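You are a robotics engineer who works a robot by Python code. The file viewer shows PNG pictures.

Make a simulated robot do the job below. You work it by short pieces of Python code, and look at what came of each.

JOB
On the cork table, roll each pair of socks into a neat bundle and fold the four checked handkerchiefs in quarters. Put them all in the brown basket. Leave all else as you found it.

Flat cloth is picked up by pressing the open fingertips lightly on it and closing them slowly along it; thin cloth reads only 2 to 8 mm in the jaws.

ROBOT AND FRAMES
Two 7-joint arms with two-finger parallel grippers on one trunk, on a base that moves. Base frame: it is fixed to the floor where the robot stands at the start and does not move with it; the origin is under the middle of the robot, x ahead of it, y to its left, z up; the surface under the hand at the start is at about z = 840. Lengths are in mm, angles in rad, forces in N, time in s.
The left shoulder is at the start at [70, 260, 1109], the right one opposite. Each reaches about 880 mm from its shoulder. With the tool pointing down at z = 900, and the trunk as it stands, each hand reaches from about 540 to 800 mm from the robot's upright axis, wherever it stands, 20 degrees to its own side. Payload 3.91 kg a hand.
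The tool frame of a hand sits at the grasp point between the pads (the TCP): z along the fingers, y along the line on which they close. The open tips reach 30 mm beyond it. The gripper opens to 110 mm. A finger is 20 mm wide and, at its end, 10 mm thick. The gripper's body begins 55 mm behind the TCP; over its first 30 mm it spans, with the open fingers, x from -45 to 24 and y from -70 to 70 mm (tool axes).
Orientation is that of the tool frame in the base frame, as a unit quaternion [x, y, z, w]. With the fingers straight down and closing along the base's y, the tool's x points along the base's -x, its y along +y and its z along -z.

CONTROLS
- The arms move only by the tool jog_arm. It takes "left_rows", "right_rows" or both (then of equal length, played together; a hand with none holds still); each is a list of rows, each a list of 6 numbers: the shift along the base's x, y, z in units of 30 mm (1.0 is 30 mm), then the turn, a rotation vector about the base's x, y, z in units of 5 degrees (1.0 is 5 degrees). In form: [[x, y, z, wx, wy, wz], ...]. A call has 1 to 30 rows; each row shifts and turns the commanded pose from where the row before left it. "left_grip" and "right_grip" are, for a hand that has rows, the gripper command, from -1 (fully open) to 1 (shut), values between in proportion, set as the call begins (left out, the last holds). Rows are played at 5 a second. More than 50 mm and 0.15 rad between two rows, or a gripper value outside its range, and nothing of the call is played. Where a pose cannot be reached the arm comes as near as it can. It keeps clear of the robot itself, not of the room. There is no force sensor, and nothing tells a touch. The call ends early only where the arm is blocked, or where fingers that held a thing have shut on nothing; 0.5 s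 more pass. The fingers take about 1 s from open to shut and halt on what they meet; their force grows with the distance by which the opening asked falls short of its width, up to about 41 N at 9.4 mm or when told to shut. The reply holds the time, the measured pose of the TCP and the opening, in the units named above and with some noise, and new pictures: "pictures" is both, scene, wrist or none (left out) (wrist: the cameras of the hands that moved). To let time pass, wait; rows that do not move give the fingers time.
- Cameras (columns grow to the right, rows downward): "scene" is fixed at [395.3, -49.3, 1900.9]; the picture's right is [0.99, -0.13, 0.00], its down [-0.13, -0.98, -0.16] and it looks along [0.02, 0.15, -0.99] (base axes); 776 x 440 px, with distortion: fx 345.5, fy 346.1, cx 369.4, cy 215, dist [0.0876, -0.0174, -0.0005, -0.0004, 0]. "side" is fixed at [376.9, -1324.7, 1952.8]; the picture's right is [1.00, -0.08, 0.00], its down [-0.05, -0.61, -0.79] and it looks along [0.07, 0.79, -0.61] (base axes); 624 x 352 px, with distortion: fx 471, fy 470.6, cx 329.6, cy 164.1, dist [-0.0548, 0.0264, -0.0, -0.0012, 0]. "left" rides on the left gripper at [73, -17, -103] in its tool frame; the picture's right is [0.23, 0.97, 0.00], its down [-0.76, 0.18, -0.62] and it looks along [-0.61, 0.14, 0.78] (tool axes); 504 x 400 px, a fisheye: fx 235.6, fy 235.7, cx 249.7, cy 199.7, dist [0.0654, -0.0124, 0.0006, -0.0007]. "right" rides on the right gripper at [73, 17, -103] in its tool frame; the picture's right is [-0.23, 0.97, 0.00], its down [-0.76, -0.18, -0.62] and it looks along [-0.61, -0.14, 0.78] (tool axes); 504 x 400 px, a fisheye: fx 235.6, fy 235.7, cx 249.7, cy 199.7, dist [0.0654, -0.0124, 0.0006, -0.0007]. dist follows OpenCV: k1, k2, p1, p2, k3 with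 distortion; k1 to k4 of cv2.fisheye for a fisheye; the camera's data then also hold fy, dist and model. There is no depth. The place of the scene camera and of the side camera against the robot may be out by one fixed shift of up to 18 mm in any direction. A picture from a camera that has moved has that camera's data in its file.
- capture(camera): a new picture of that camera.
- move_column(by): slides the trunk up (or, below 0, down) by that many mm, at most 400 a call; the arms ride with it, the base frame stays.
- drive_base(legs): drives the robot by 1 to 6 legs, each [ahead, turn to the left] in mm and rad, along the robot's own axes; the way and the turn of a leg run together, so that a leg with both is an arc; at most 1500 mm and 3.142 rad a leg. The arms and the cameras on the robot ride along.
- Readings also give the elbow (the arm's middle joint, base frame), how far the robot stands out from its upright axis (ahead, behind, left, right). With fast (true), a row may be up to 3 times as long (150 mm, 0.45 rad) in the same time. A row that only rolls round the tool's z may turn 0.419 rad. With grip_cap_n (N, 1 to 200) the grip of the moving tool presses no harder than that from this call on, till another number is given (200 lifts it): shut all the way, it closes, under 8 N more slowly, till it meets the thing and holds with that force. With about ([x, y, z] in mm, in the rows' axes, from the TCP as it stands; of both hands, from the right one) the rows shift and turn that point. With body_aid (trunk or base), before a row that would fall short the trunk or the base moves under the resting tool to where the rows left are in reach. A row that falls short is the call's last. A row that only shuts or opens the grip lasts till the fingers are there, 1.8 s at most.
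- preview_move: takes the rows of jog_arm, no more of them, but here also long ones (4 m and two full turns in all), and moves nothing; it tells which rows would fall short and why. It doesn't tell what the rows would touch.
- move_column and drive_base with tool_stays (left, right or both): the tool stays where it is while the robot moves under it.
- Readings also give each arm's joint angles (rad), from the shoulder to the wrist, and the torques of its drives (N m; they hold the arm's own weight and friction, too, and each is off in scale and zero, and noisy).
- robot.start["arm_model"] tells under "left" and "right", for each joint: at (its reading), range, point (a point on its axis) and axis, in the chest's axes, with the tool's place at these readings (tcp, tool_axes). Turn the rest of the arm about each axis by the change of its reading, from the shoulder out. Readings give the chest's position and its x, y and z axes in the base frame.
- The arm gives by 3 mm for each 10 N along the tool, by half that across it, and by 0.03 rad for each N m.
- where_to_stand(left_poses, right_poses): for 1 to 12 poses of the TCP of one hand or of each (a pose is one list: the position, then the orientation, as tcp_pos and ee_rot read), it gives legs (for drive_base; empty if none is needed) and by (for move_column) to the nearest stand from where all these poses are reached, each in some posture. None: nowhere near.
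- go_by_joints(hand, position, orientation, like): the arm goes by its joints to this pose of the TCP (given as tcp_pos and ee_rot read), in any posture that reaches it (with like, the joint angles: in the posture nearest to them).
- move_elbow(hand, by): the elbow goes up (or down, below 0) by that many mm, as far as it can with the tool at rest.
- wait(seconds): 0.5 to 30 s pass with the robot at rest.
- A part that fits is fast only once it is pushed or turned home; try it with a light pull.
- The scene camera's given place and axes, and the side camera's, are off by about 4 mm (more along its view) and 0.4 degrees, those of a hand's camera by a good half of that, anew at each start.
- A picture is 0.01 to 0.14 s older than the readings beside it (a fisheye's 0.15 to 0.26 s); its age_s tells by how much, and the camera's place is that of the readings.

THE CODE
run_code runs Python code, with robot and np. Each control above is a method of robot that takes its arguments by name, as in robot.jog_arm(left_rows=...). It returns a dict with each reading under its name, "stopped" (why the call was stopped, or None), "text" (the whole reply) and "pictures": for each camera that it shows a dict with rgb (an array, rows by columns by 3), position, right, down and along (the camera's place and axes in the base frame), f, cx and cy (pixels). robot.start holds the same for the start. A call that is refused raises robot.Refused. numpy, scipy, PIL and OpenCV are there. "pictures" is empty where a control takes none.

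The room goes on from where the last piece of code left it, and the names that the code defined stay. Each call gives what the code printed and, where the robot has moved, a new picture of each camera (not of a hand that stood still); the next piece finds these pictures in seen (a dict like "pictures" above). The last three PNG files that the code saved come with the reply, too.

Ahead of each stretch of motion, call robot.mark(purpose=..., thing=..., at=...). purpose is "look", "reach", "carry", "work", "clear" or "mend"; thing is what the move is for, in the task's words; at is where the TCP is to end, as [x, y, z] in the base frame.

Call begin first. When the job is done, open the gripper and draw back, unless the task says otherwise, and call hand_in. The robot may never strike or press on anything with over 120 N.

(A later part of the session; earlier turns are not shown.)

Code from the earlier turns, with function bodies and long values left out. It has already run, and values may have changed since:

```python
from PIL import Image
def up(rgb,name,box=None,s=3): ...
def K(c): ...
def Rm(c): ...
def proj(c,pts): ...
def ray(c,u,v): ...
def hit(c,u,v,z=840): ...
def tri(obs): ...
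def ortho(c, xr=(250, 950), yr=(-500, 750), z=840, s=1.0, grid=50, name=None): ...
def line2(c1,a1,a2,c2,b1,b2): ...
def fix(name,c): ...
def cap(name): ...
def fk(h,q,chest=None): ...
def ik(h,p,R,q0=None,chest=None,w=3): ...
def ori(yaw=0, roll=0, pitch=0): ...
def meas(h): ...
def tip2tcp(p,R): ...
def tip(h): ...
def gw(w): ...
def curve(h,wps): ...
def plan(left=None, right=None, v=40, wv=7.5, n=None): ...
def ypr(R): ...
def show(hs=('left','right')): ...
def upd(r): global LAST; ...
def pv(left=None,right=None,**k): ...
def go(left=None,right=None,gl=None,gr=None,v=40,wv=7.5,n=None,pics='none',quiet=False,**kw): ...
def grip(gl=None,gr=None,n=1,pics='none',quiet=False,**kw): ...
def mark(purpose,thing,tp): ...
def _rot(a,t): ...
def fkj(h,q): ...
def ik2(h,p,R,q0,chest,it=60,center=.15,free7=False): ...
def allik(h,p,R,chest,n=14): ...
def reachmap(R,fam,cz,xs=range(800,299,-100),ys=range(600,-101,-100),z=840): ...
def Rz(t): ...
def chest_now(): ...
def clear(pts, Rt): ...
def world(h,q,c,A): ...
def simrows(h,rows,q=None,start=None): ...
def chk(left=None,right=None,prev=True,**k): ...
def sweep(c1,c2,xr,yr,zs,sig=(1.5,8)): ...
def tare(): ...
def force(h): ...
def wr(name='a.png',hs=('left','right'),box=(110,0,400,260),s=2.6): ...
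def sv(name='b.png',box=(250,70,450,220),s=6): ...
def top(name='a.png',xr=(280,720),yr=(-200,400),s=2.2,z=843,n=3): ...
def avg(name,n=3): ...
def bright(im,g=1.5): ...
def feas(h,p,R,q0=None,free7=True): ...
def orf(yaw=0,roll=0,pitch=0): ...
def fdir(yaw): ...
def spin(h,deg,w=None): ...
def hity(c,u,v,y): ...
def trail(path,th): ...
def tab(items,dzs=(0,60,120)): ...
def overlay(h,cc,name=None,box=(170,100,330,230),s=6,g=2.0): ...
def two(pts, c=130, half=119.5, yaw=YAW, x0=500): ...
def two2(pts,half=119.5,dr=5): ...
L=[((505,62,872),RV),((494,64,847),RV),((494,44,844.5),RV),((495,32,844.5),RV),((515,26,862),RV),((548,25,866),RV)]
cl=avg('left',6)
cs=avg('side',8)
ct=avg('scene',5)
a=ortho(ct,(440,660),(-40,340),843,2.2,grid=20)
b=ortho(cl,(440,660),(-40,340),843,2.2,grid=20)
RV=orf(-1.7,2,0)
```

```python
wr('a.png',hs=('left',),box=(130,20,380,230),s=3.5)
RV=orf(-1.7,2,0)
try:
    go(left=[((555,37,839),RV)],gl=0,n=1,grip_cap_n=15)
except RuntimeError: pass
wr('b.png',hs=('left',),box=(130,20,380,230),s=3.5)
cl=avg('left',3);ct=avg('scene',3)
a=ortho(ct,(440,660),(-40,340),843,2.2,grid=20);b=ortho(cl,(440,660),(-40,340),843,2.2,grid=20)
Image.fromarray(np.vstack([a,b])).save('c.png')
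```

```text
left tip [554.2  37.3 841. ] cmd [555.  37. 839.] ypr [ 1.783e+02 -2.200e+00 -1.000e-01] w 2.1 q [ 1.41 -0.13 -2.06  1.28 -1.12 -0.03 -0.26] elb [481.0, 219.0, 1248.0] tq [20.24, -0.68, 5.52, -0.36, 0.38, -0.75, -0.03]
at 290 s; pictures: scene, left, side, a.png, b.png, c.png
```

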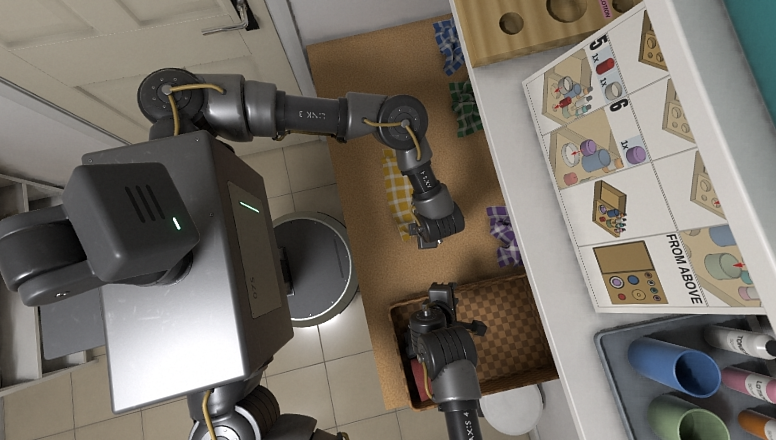

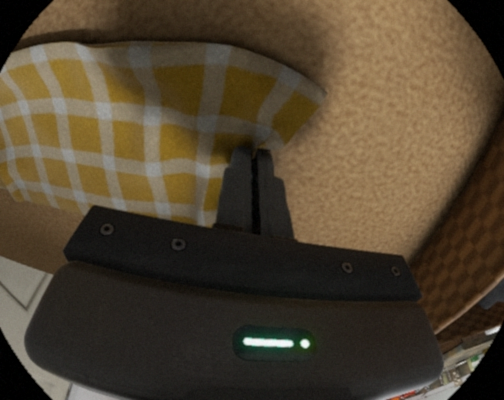

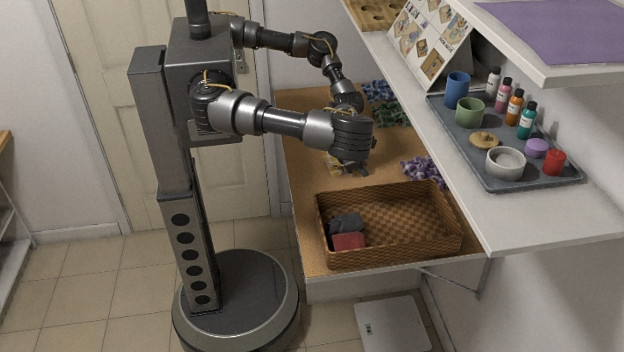

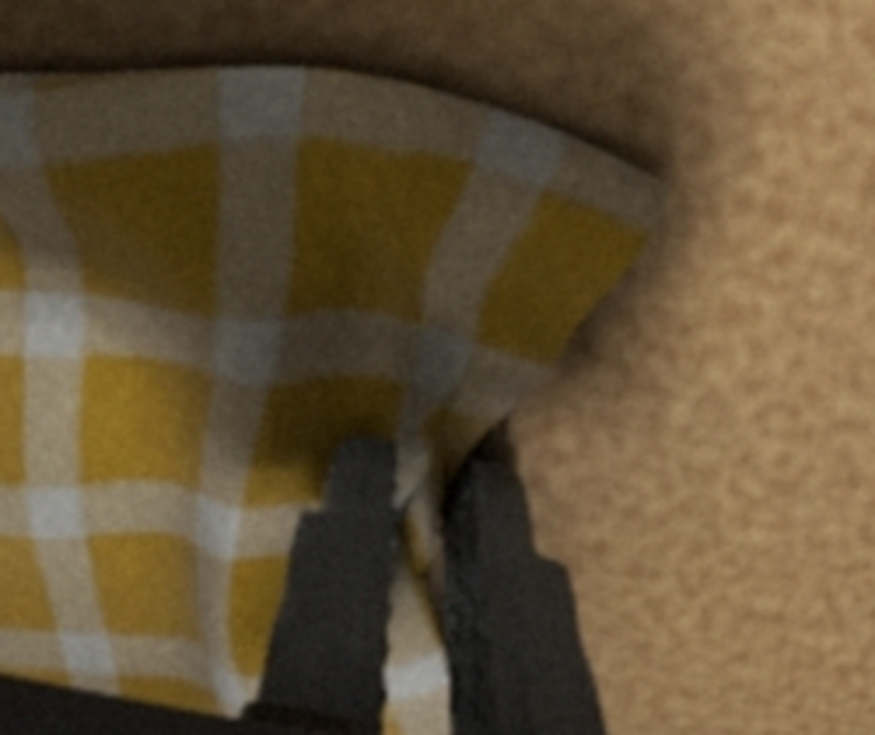

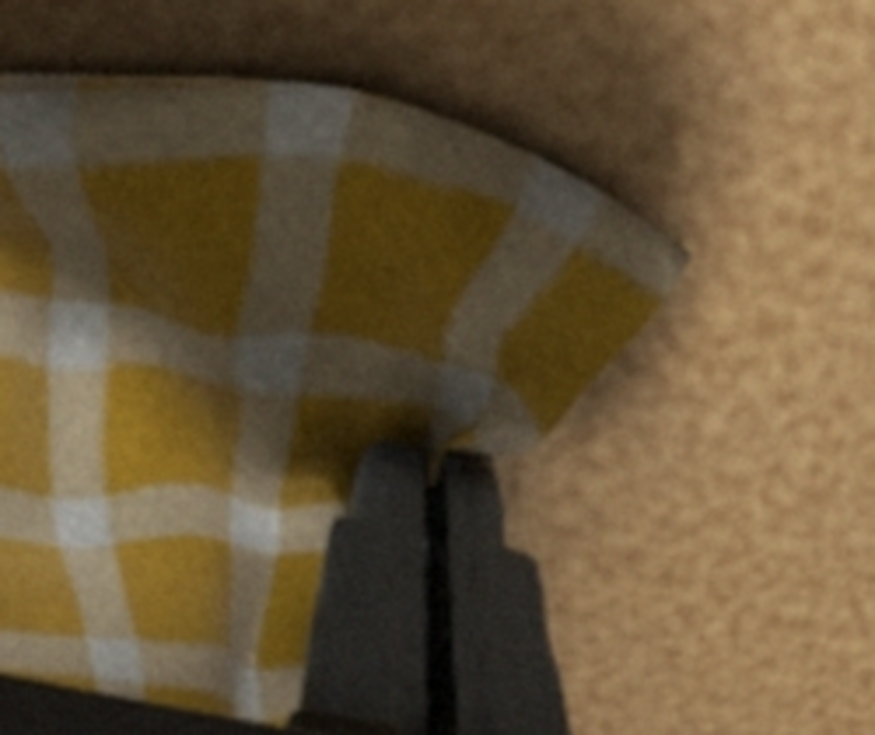

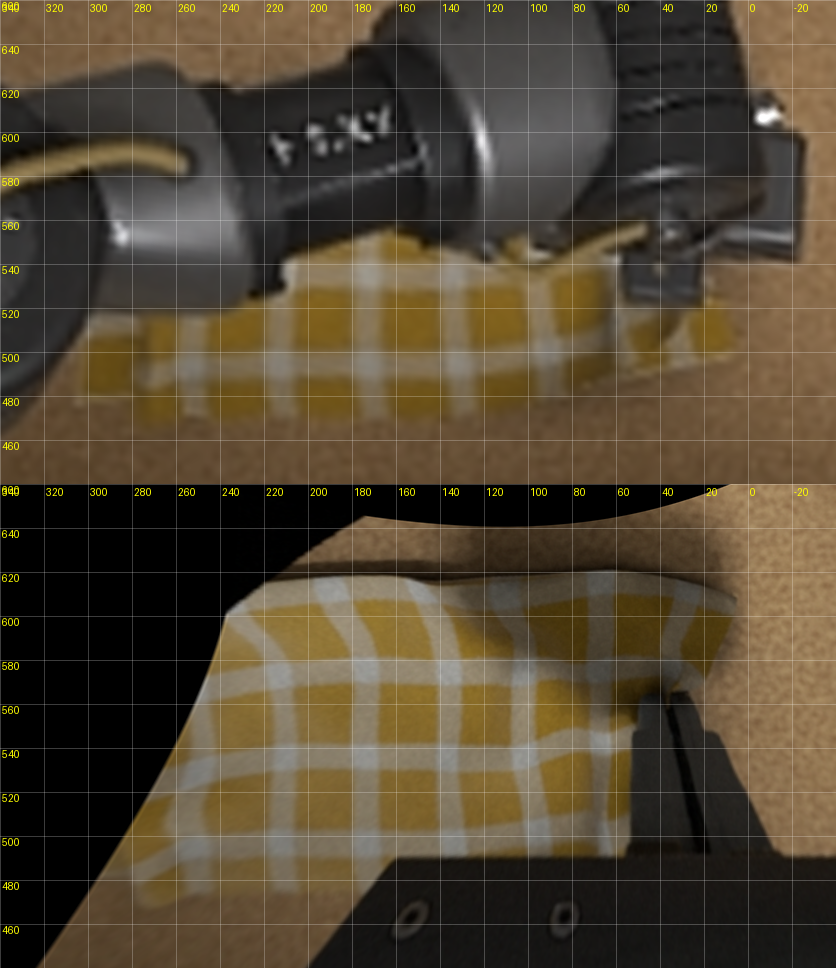

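```python
L=[((554,42,870),orf(-1.7,-3,0)),((553,70,912),orf(-1.7,-12,0)),((552,125,942),orf(-1.7,-25,0))]
if chk(left=L,v=22):
    mark('work','yellow handkerchief',(550,275,856))
    go(left=L,v=22)
    sv('a.png',(305,110,385,190),10);wr('b.png',box=(40,0,464,260),s=1.9);top('c.png',xr=(420,700),yr=(-60,360),s=2.6)
```

```text
sim left 8 rows err 0 margin 0.31 shelf 35 wall 186 q [ 1.51  0.48 -1.88  1.74 -0.86  0.08 -0.46] elb [ 439.  440. 1289.]
left tip [552.6 125.5 942. ] cmd [552. 125. 942.] ypr [178.5  25.1   0. ] w 2.2 q [ 1.49  0.49 -1.84  1.75 -0.88  0.07 -0.46] elb [438.0, 443.0, 1283.0] tq [23.92, 0.27, 8.22, 1.14, 0.77, 0.04, 0.05]
at 292 s; pictures: scene, left, side, a.png, b.png, c.png
```

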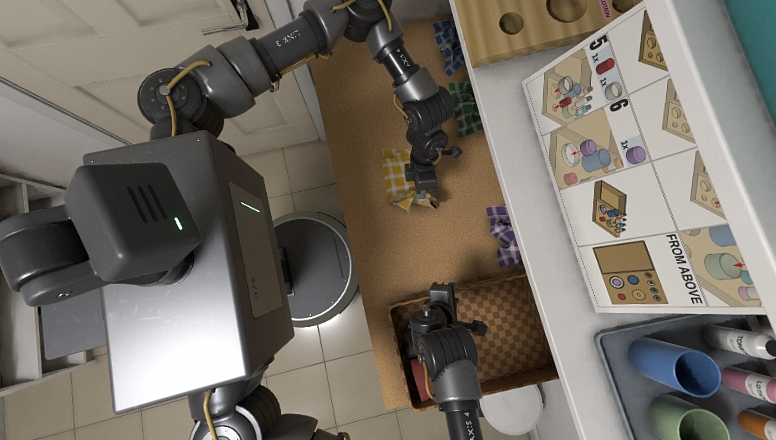

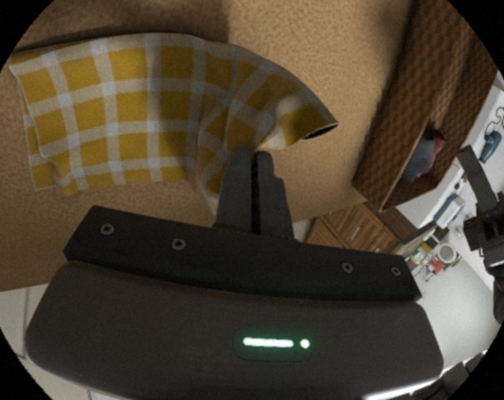

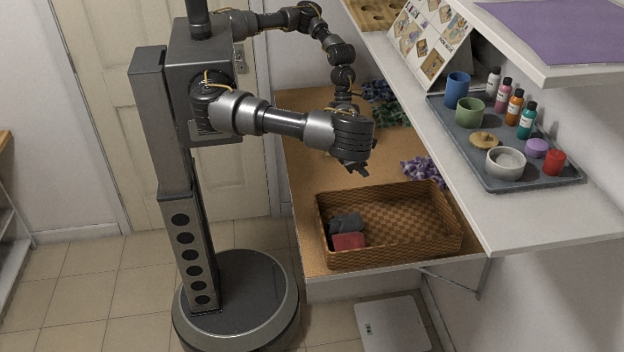

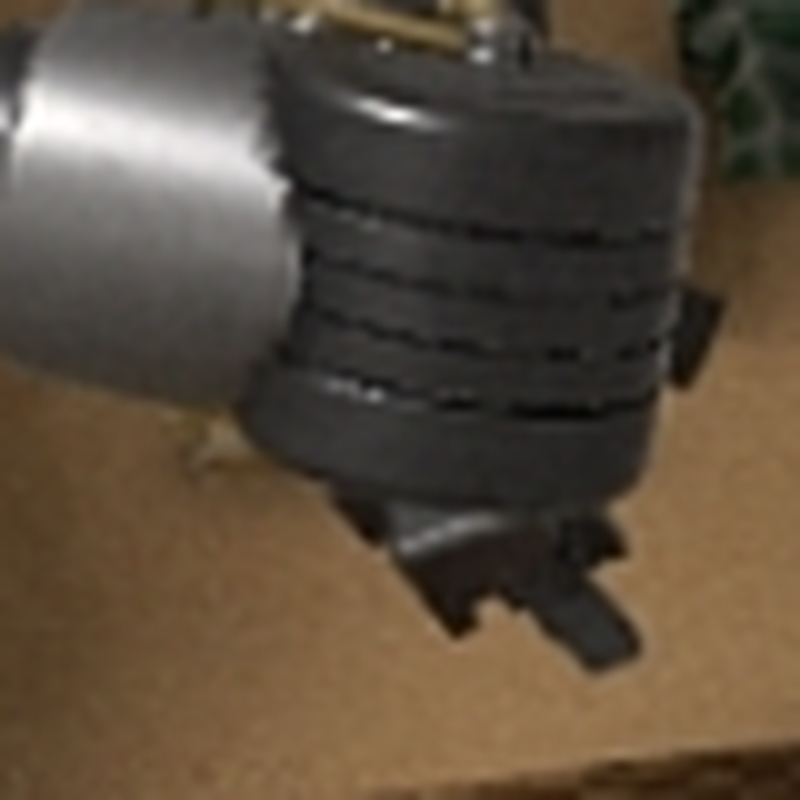

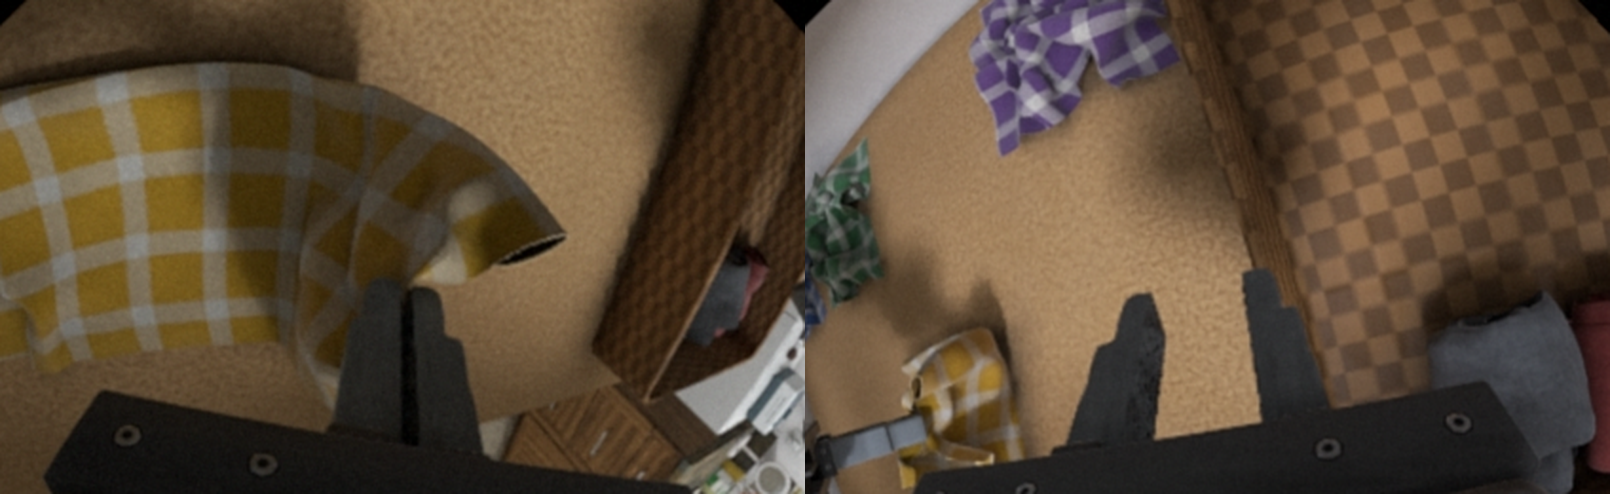

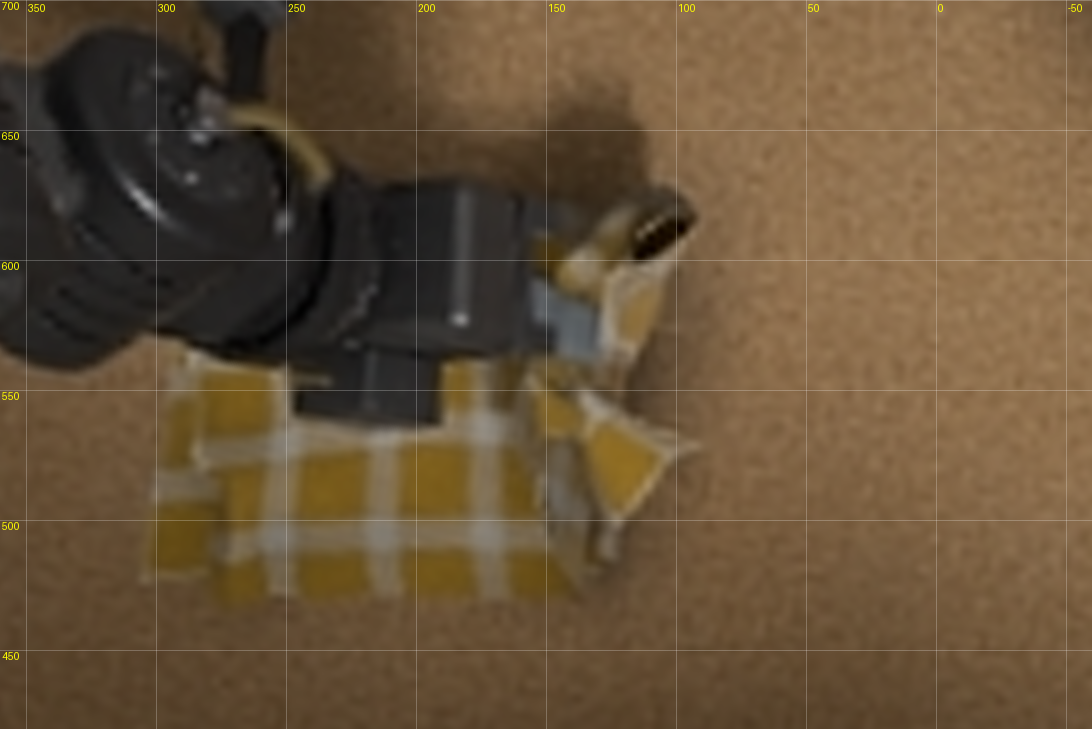

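```python
L=[((552,180,938),orf(-1.7,-34,0)),((552,235,905),orf(-1.7,-42,0)),((552,272,868),orf(-1.7,-45,0))]
if chk(left=L,v=22):
    go(left=L,v=22)
    sv('a.png',(305,110,385,190),10);wr('b.png',box=(40,0,464,260),s=1.9);top('c.png',xr=(420,700),yr=(-60,360),s=2.6)
```

```text
sim left 9 rows err 0 margin 0.61 shelf 36 wall 90 q [ 1.26  0.78 -1.88  1.38 -0.62  0.57 -1.01] elb [ 355.  529. 1222.]
left tip [551.7 272.9 867.7] cmd [552. 272. 868.] ypr [ 1.784e+02  4.520e+01 -1.000e-01] w 2.2 q [ 1.26  0.78 -1.9   1.38 -0.6   0.58 -1.  ] elb [355.0, 529.0, 1222.0] tq [20.84, 2.81, 7.34, 1.57, 0.81, 0.41, 0.02]
at 295 s; pictures: scene, left, side, a.png, b.png, c.png
```

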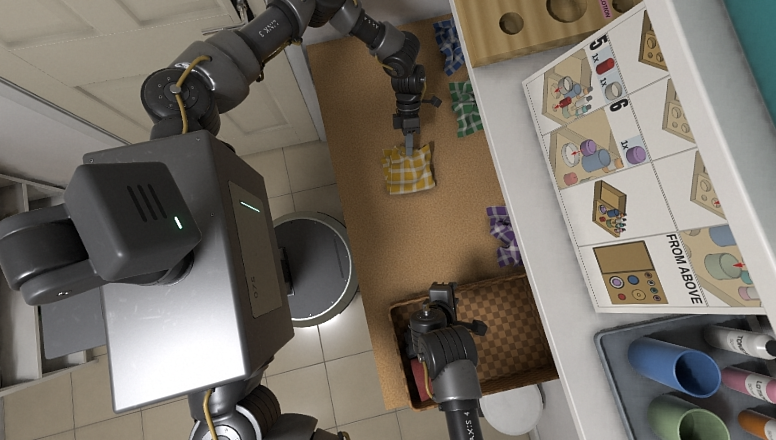

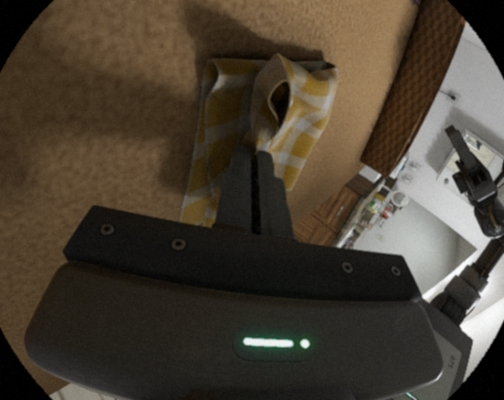

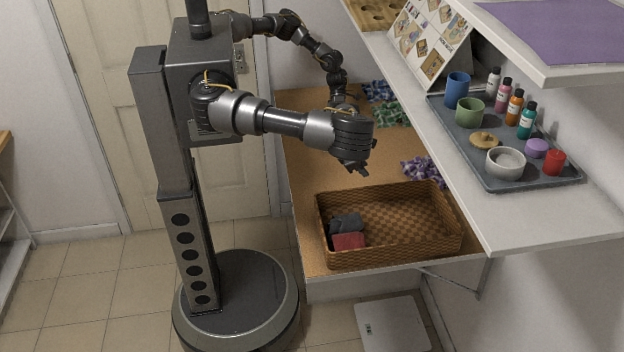

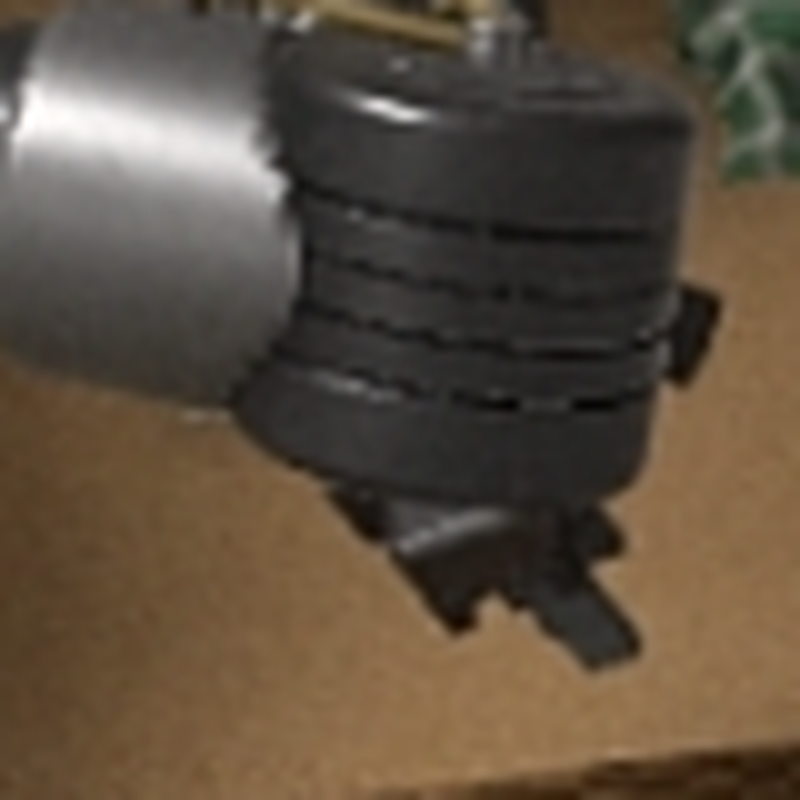

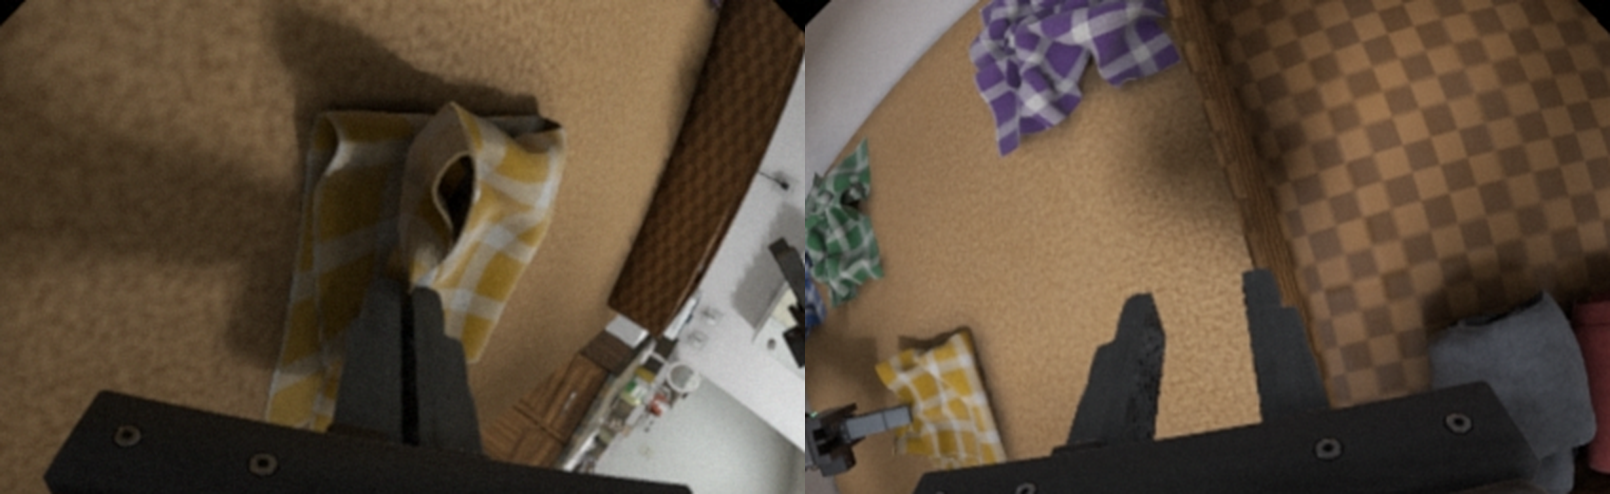

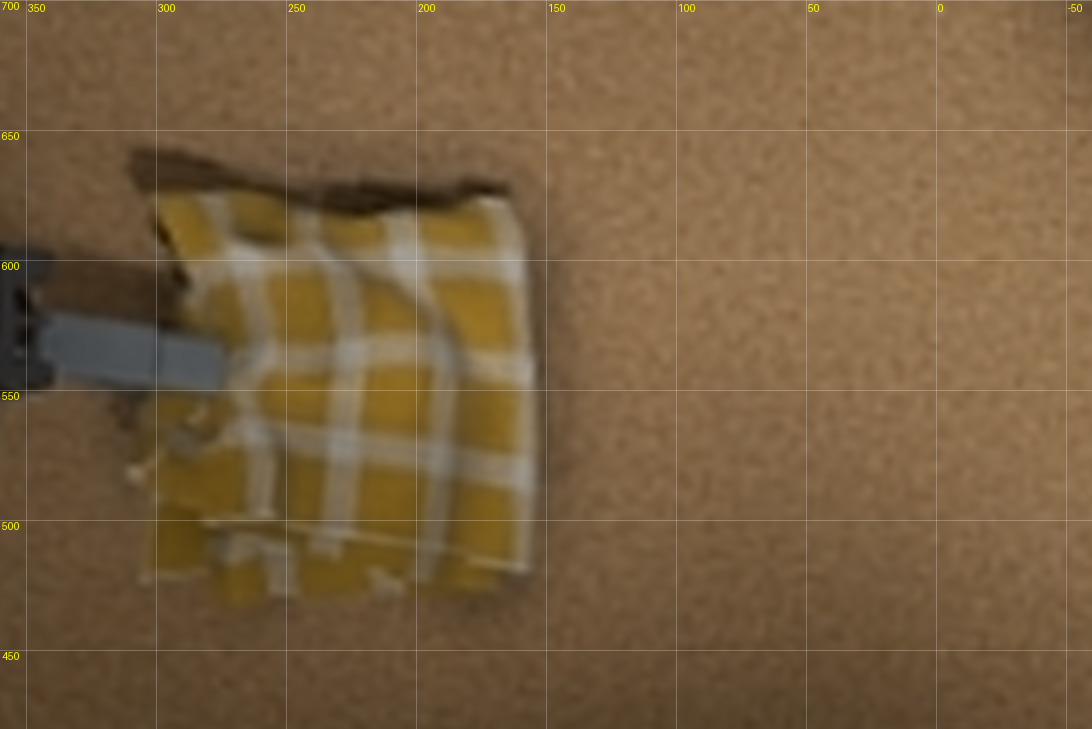

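```python
RF=orf(-1.7,-45,0)
go(left=[((548,276,857),RF)],v=15,quiet=True)
mark('clear','yellow handkerchief',(548,340,900))
grip(gl=14,quiet=True)
L=[((548,312,861),RF),((550,340,895),orf(-1.7,-38,5))]
if chk(left=L,v=20):
    go(left=L,v=20)
    wr('b.png',box=(40,0,464,260),s=1.9);top('c.png',xr=(420,700),yr=(100,400),s=3.2)
```

```text
sim left 6 rows err 0 margin 0.64 shelf 95 wall 52 q [ 1.36  0.93 -1.91  1.49 -0.67  0.47 -1.04] elb [ 321.  565. 1256.]
left tip [549.7 340.8 894.5] cmd [550. 340. 895.] ypr [178.3  38.2  -4.8] w 14.3 q [ 1.38  0.92 -1.95  1.49 -0.64  0.48 -1.02] elb [324.0, 564.0, 1260.0] tq [20.43, 2.91, 7.45, 1.07, 0.76, 0.46, -0.05]
at 298 s; pictures: scene, left, side, b.png, c.png
```

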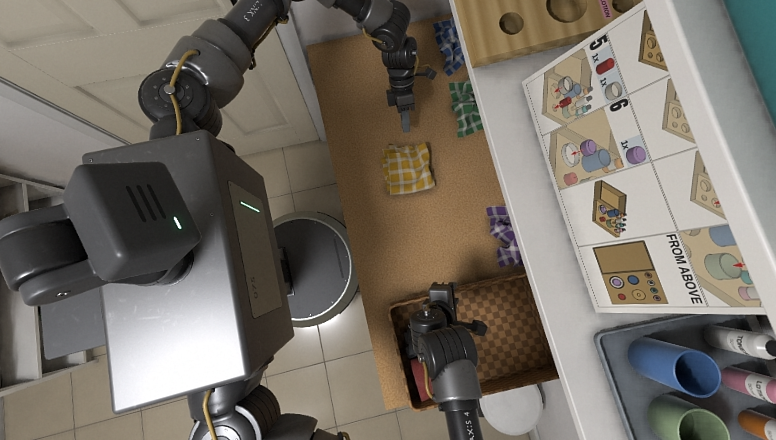

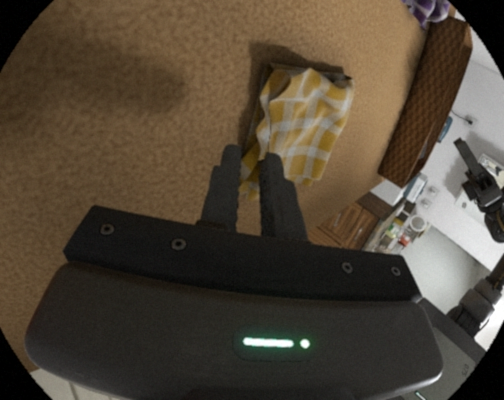

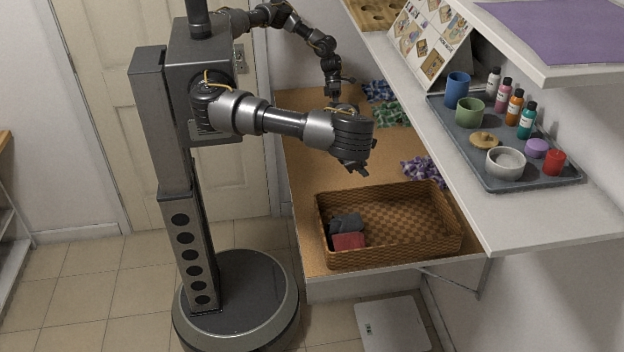

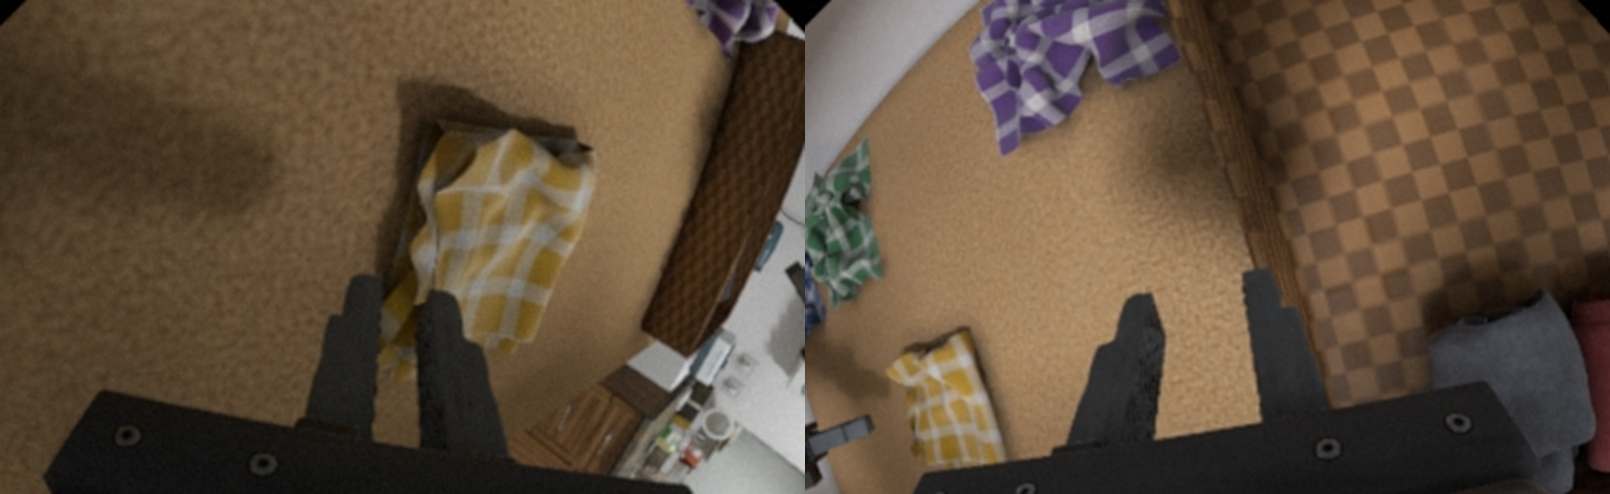

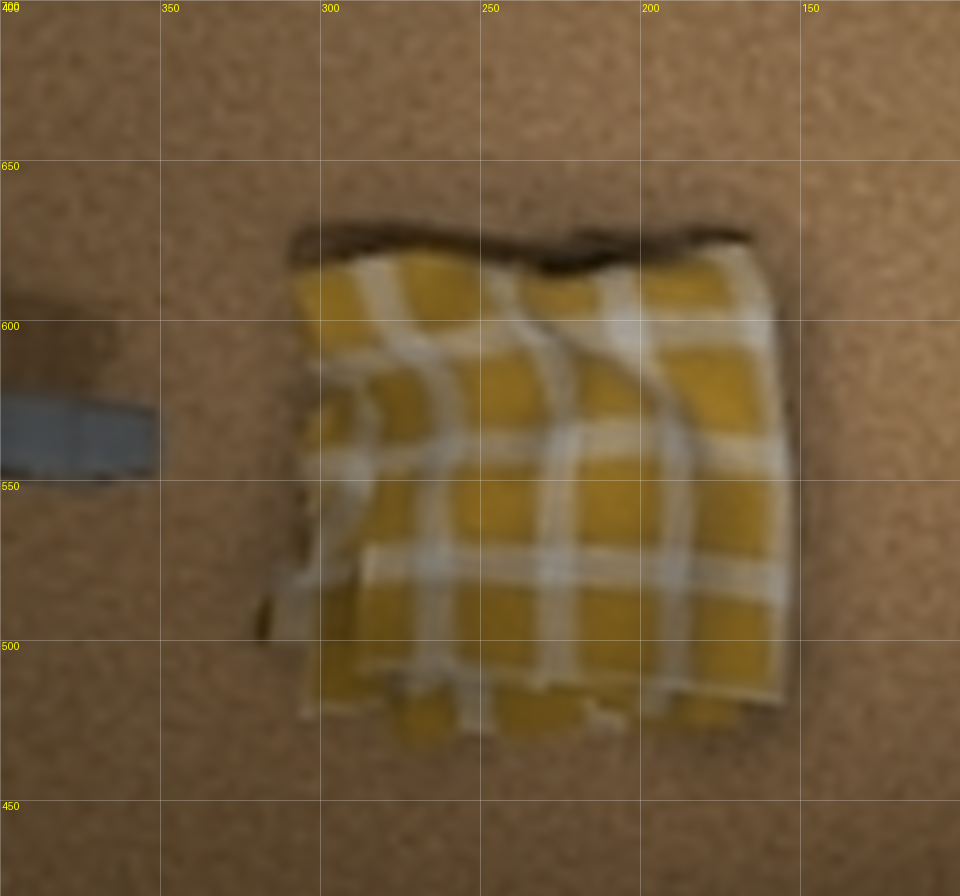

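```python
RP=orf(3,3,36)
Rr=[((575,0,950),orf(2,10,32)),((552,140,895),orf(3,4,36)),((553,165,880),RP)]
ok=chk(right=Rr+[((556,165,845),RP),((556,180,845),RP)],v=35)
```

```text
sim right 12 rows err 20 margin 0.00 shelf 53 wall 455 q [ 1.22 -0.4  -2.02  1.13 -1.17 -0.79  0.1 ] elb [ 457.  -56. 1192.]
at 298 s; pictures: scene, side
```

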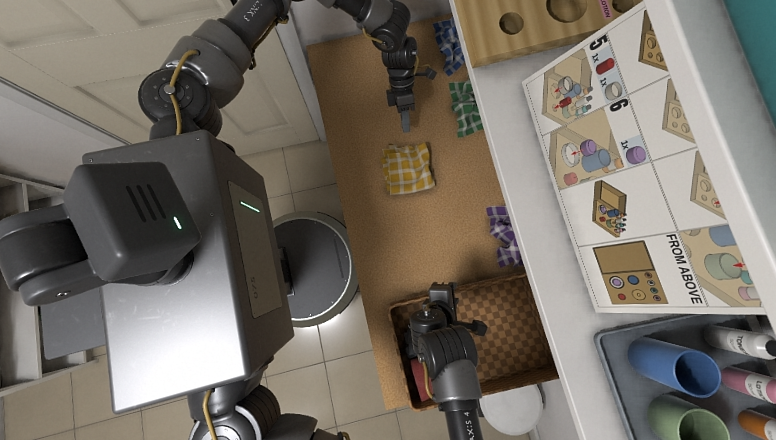

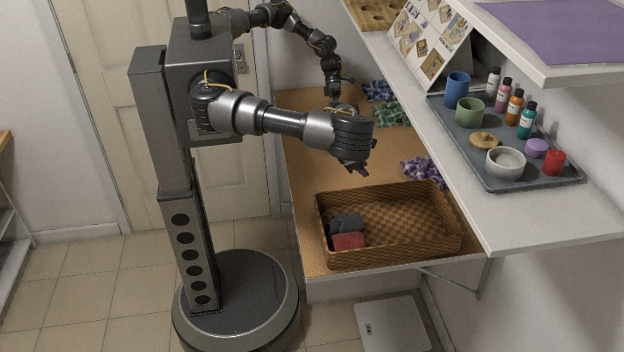

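```python
print(ok)
for yw,ro,pi in[(3,3,36),(15,3,36),(15,6,30),(10,6,20),(10,8,36),(20,5,36)]:
    RP=orf(yw,ro,pi)
    Rr=[((575,0,950),orf(yw/2,10,(28+pi)/2)),((552,140,895),RP),((553,165,880),RP),((556,165,845),RP),((556,180,845),RP)]
    print(yw,ro,pi,chk(right=Rr,v=35))
o=plan(None,Rr,35);print(robot.preview_move(right_rows=o['right'][0].tolist())['text'][:500])
```

```text
True
 sim right 12 rows err 20 margin 0.00 shelf 53 wall 455 q [ 1.22 -0.4  -2.02  1.13 -1.17 -0.79  0.1 ] elb [ 457.  -56. 1192.]
3 3 36 True
 sim right 12 rows err 0 margin 0.04 shelf 53 wall 455 q [ 1.29 -0.36 -2.11  1.29 -0.99 -0.76 -0.07] elb [ 474.  -71. 1211.]
15 3 36 True
 sim right 12 rows err 0 margin 0.09 shelf 53 wall 458 q [ 1.31 -0.31 -2.06  1.3  -0.94 -0.64 -0.13] elb [ 485.  -87. 1216.]
15 6 30 True
 sim right 12 rows err 0 margin 0.06 shelf 53 wall 452 q [ 1.34 -0.34 -2.04  1.17 -0.99 -0.39 -0.1 ] elb [ 482.  -76. 1228.]
10 6 20 True
 sim right 12 rows err 0 margin 0.06 shelf 53 wall 456 q [ 1.29 -0.34 -2.1   1.31 -0.97 -0.78  0.04] elb [ 477.  -77. 1209.]
10 8 36 True
 sim right 12 rows err 0 margin 0.12 shelf 53 wall 464 q [ 1.29 -0.28 -2.09  1.36 -0.87 -0.78 -0.22] elb [ 487.  -96. 1208.]
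20 5 36 True
every row is in reach
at 298 s; pictures: scene, side
```

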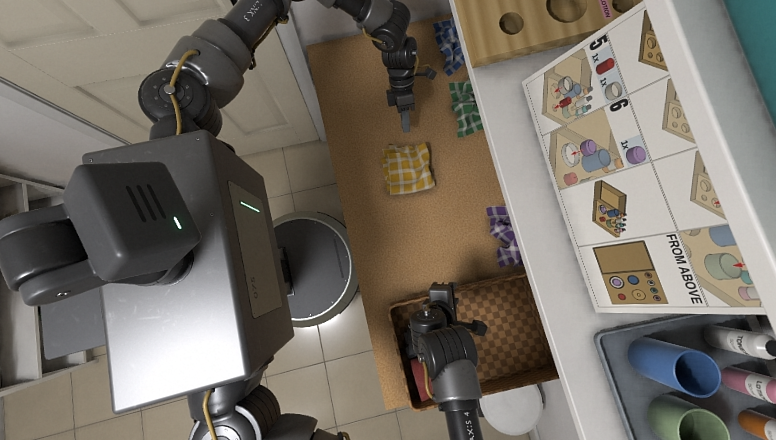

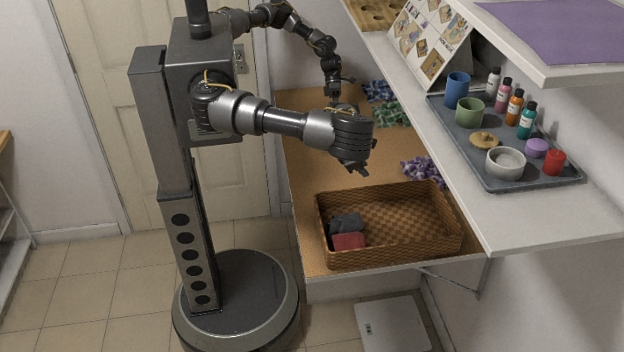

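```python
RP=orf(12,6,35)
Rr=[((575,0,950),orf(6,11,32)),((552,135,897),RP),((552,160,880),RP)]
mark('reach','yellow handkerchief',(556,165,846))
go(right=Rr,gr=36,v=35)
cr=avg('right',3);ortho(cr,(460,660),(100,320),845,4,grid=20,name='a.png');sv('b.png',(305,110,385,190),10)
```

```text
right tip [551.5 159.9 879.6] cmd [552. 160. 880.] ypr [-167.8   -5.7  -35.2] w 36.0 q [ 1.33 -0.28 -1.99  1.46 -1.14 -0.81  0.07] elb [492.0, -96.0, 1224.0] tq [14.89, -0.86, 2.75, 0.92, -0.13, -0.29, 0.06]
at 301 s; pictures: scene, right, side, a.png, b.png
```

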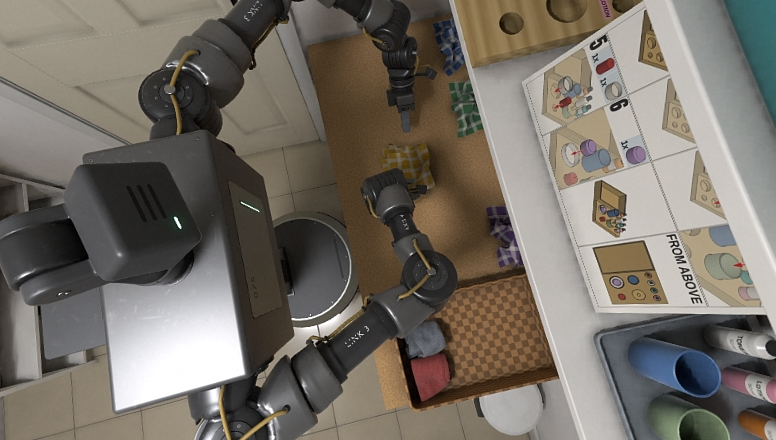

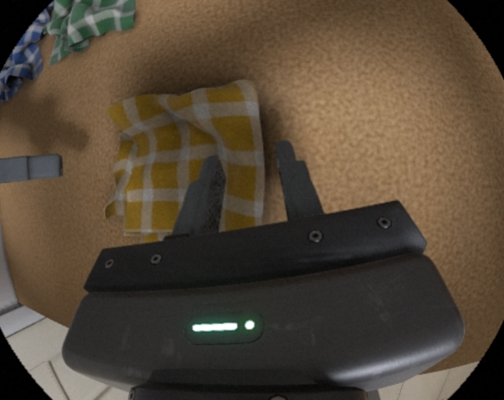

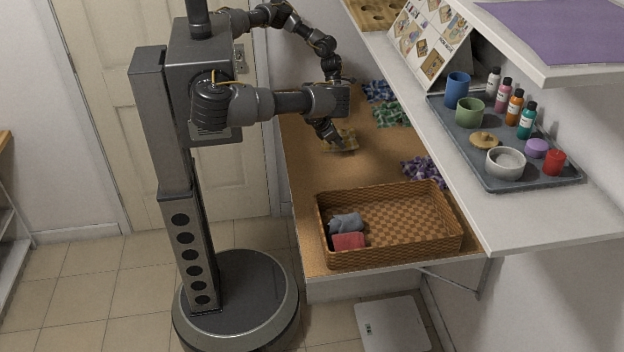

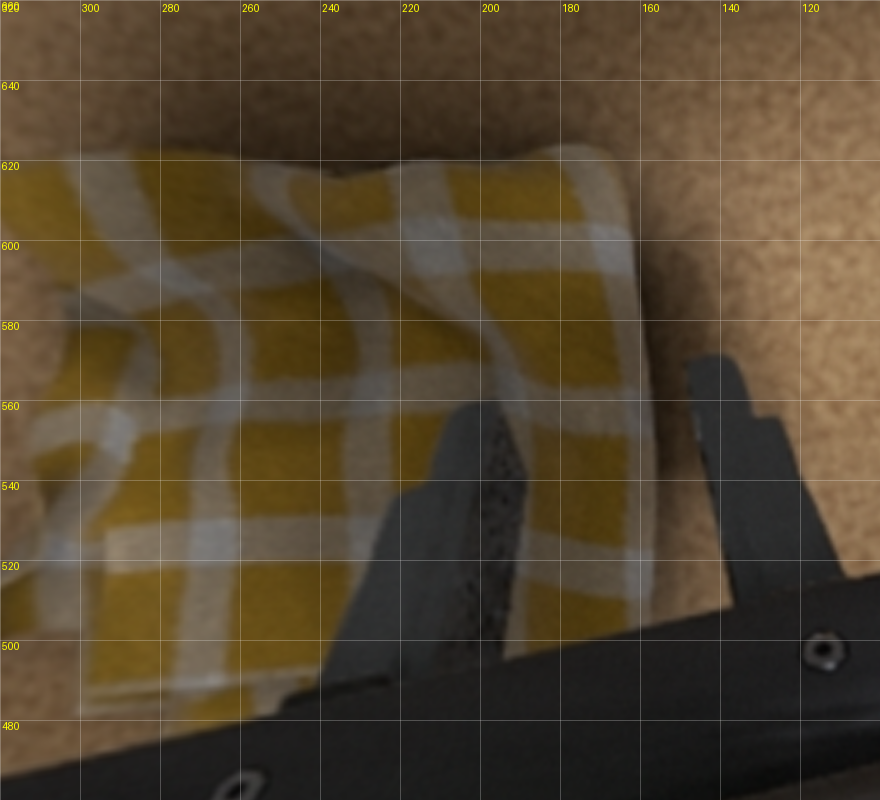

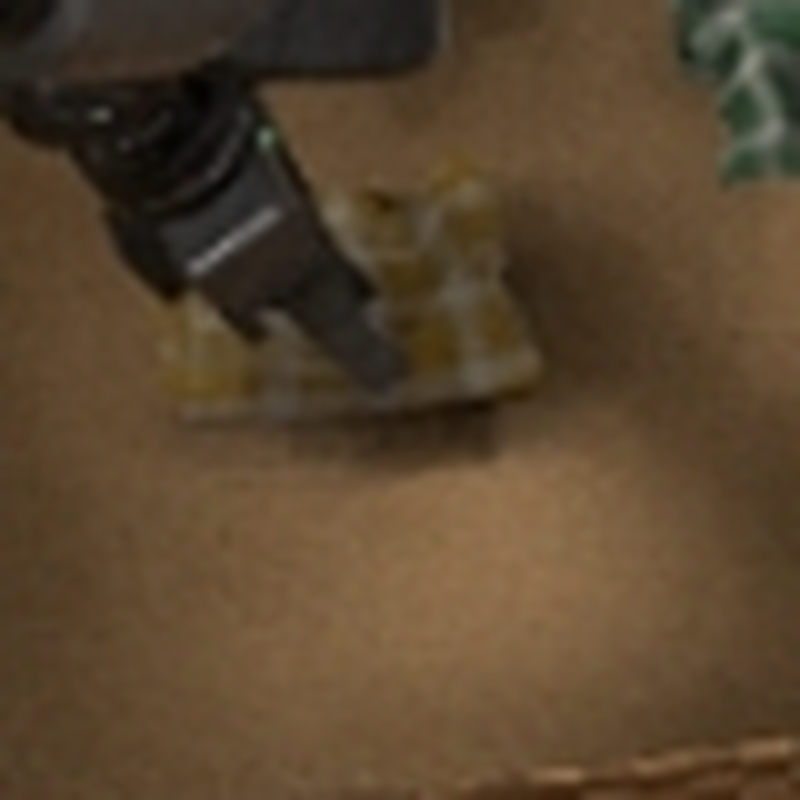

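```python
go(right=[((556,165,860),RP),((557,166,846),RP)],v=15)
mark('work','yellow handkerchief',(554,180,846))
try: go(right=[((554,180,845.5),RP)],gr=0,n=2,grip_cap_n=15)
except RuntimeError: pass
wr('a.png',hs=('right',),box=(80,20,380,260),s=3.2)
```

```text
right tip [556.9 165.7 847.8] cmd [557. 166. 846.] ypr [-167.8   -5.7  -35.4] w 36.0 q [ 1.25 -0.27 -2.    1.35 -1.02 -0.84 -0.09] elb [484.0, -99.0, 1195.0] tq [13.21, -1.78, 2.29, 1.38, -0.2, 0.15, 0.17]
right tip [553.3 176.7 847.2] cmd [554.  180.  845.5] ypr [-168.    -5.2  -35.2] w 28.1 q [ 1.21 -0.28 -1.94  1.3  -1.05 -0.87 -0.14] elb [476.0, -94.0, 1183.0] tq [13.81, -3.15, 3.01, 1.56, 0.98, 0.17, 0.1]
at 303 s; pictures: scene, right, side, a.png
```

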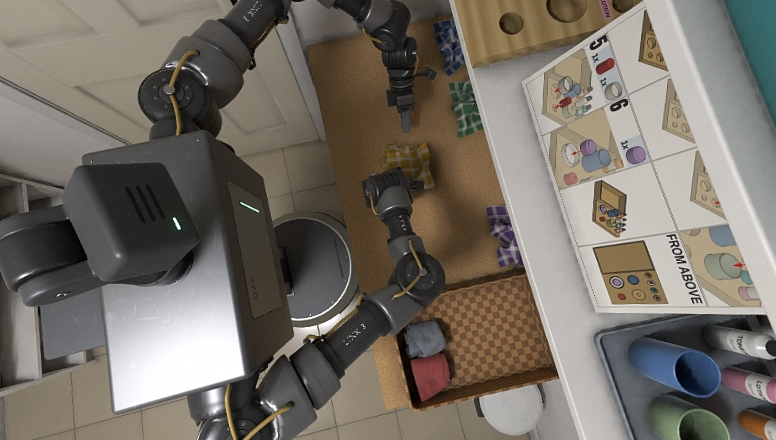

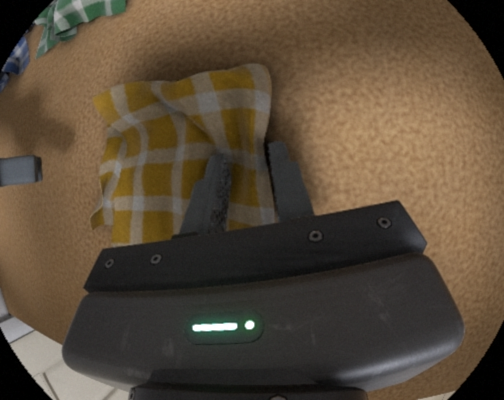

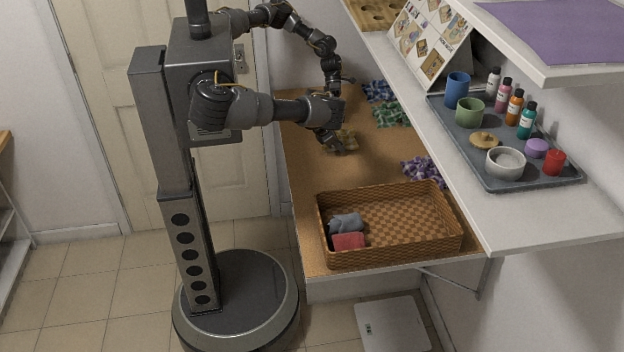

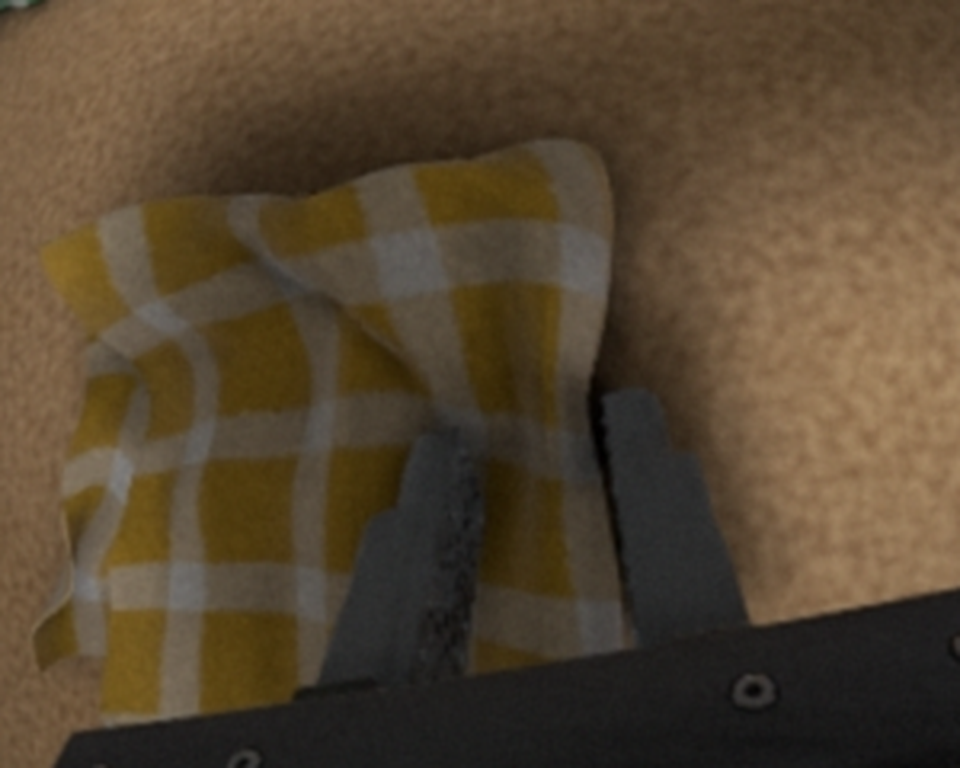

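```python
grip(gr=0,grip_cap_n=15)
wr('a.png',hs=('right',),box=(80,20,380,260),s=3.2)
```

```text
right tip [552.8 180.4 846.9] cmd [554.  180.  845.5] ypr [-167.5   -5.8  -35.2] w 12.0 q [ 1.21 -0.28 -1.94  1.31 -1.03 -0.87 -0.15] elb [477.0, -95.0, 1183.0] tq [14.7, -1.68, 2.02, 0.64, 0.02, -0.09, -0.07]
at 304 s; pictures: scene, right, side, a.png
```

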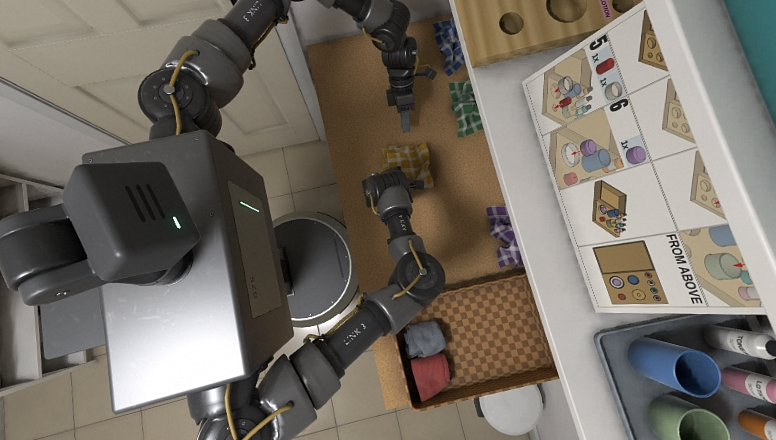

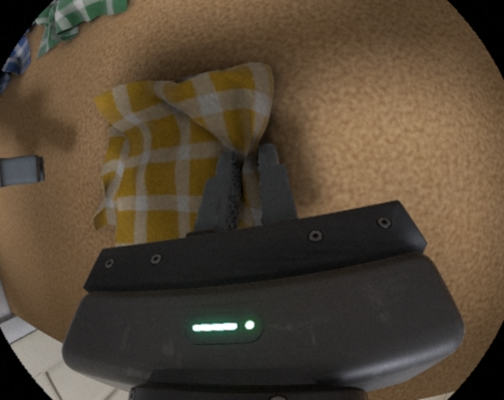

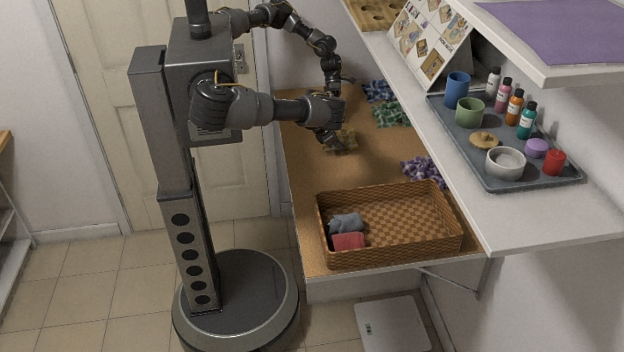

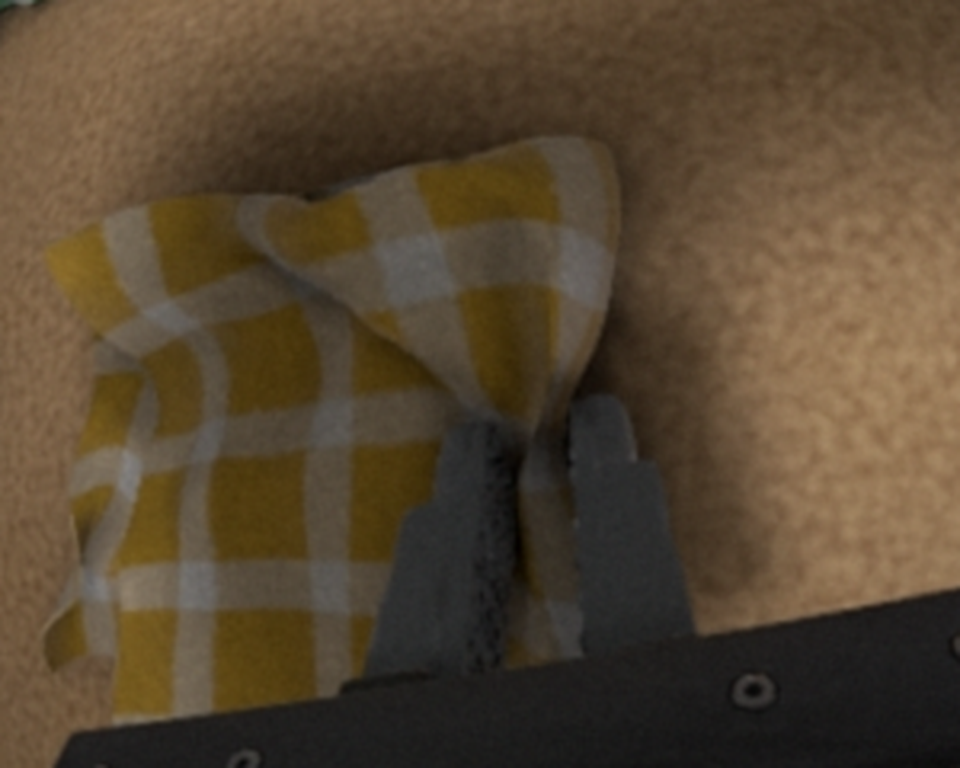

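```python
grip(gr=0,grip_cap_n=25)
wr('a.png',hs=('right',),box=(80,20,380,260),s=3.2)
```

```text
right tip [553.  178.6 847.1] cmd [554.  180.  845.5] ypr [-167.8   -6.1  -35.6] w 2.5 q [ 1.21 -0.28 -1.94  1.31 -1.02 -0.88 -0.15] elb [477.0, -96.0, 1183.0] tq [13.14, -2.42, 2.28, 1.57, 0.14, 0.16, 0.03]
at 304 s; pictures: scene, right, side, a.png
```

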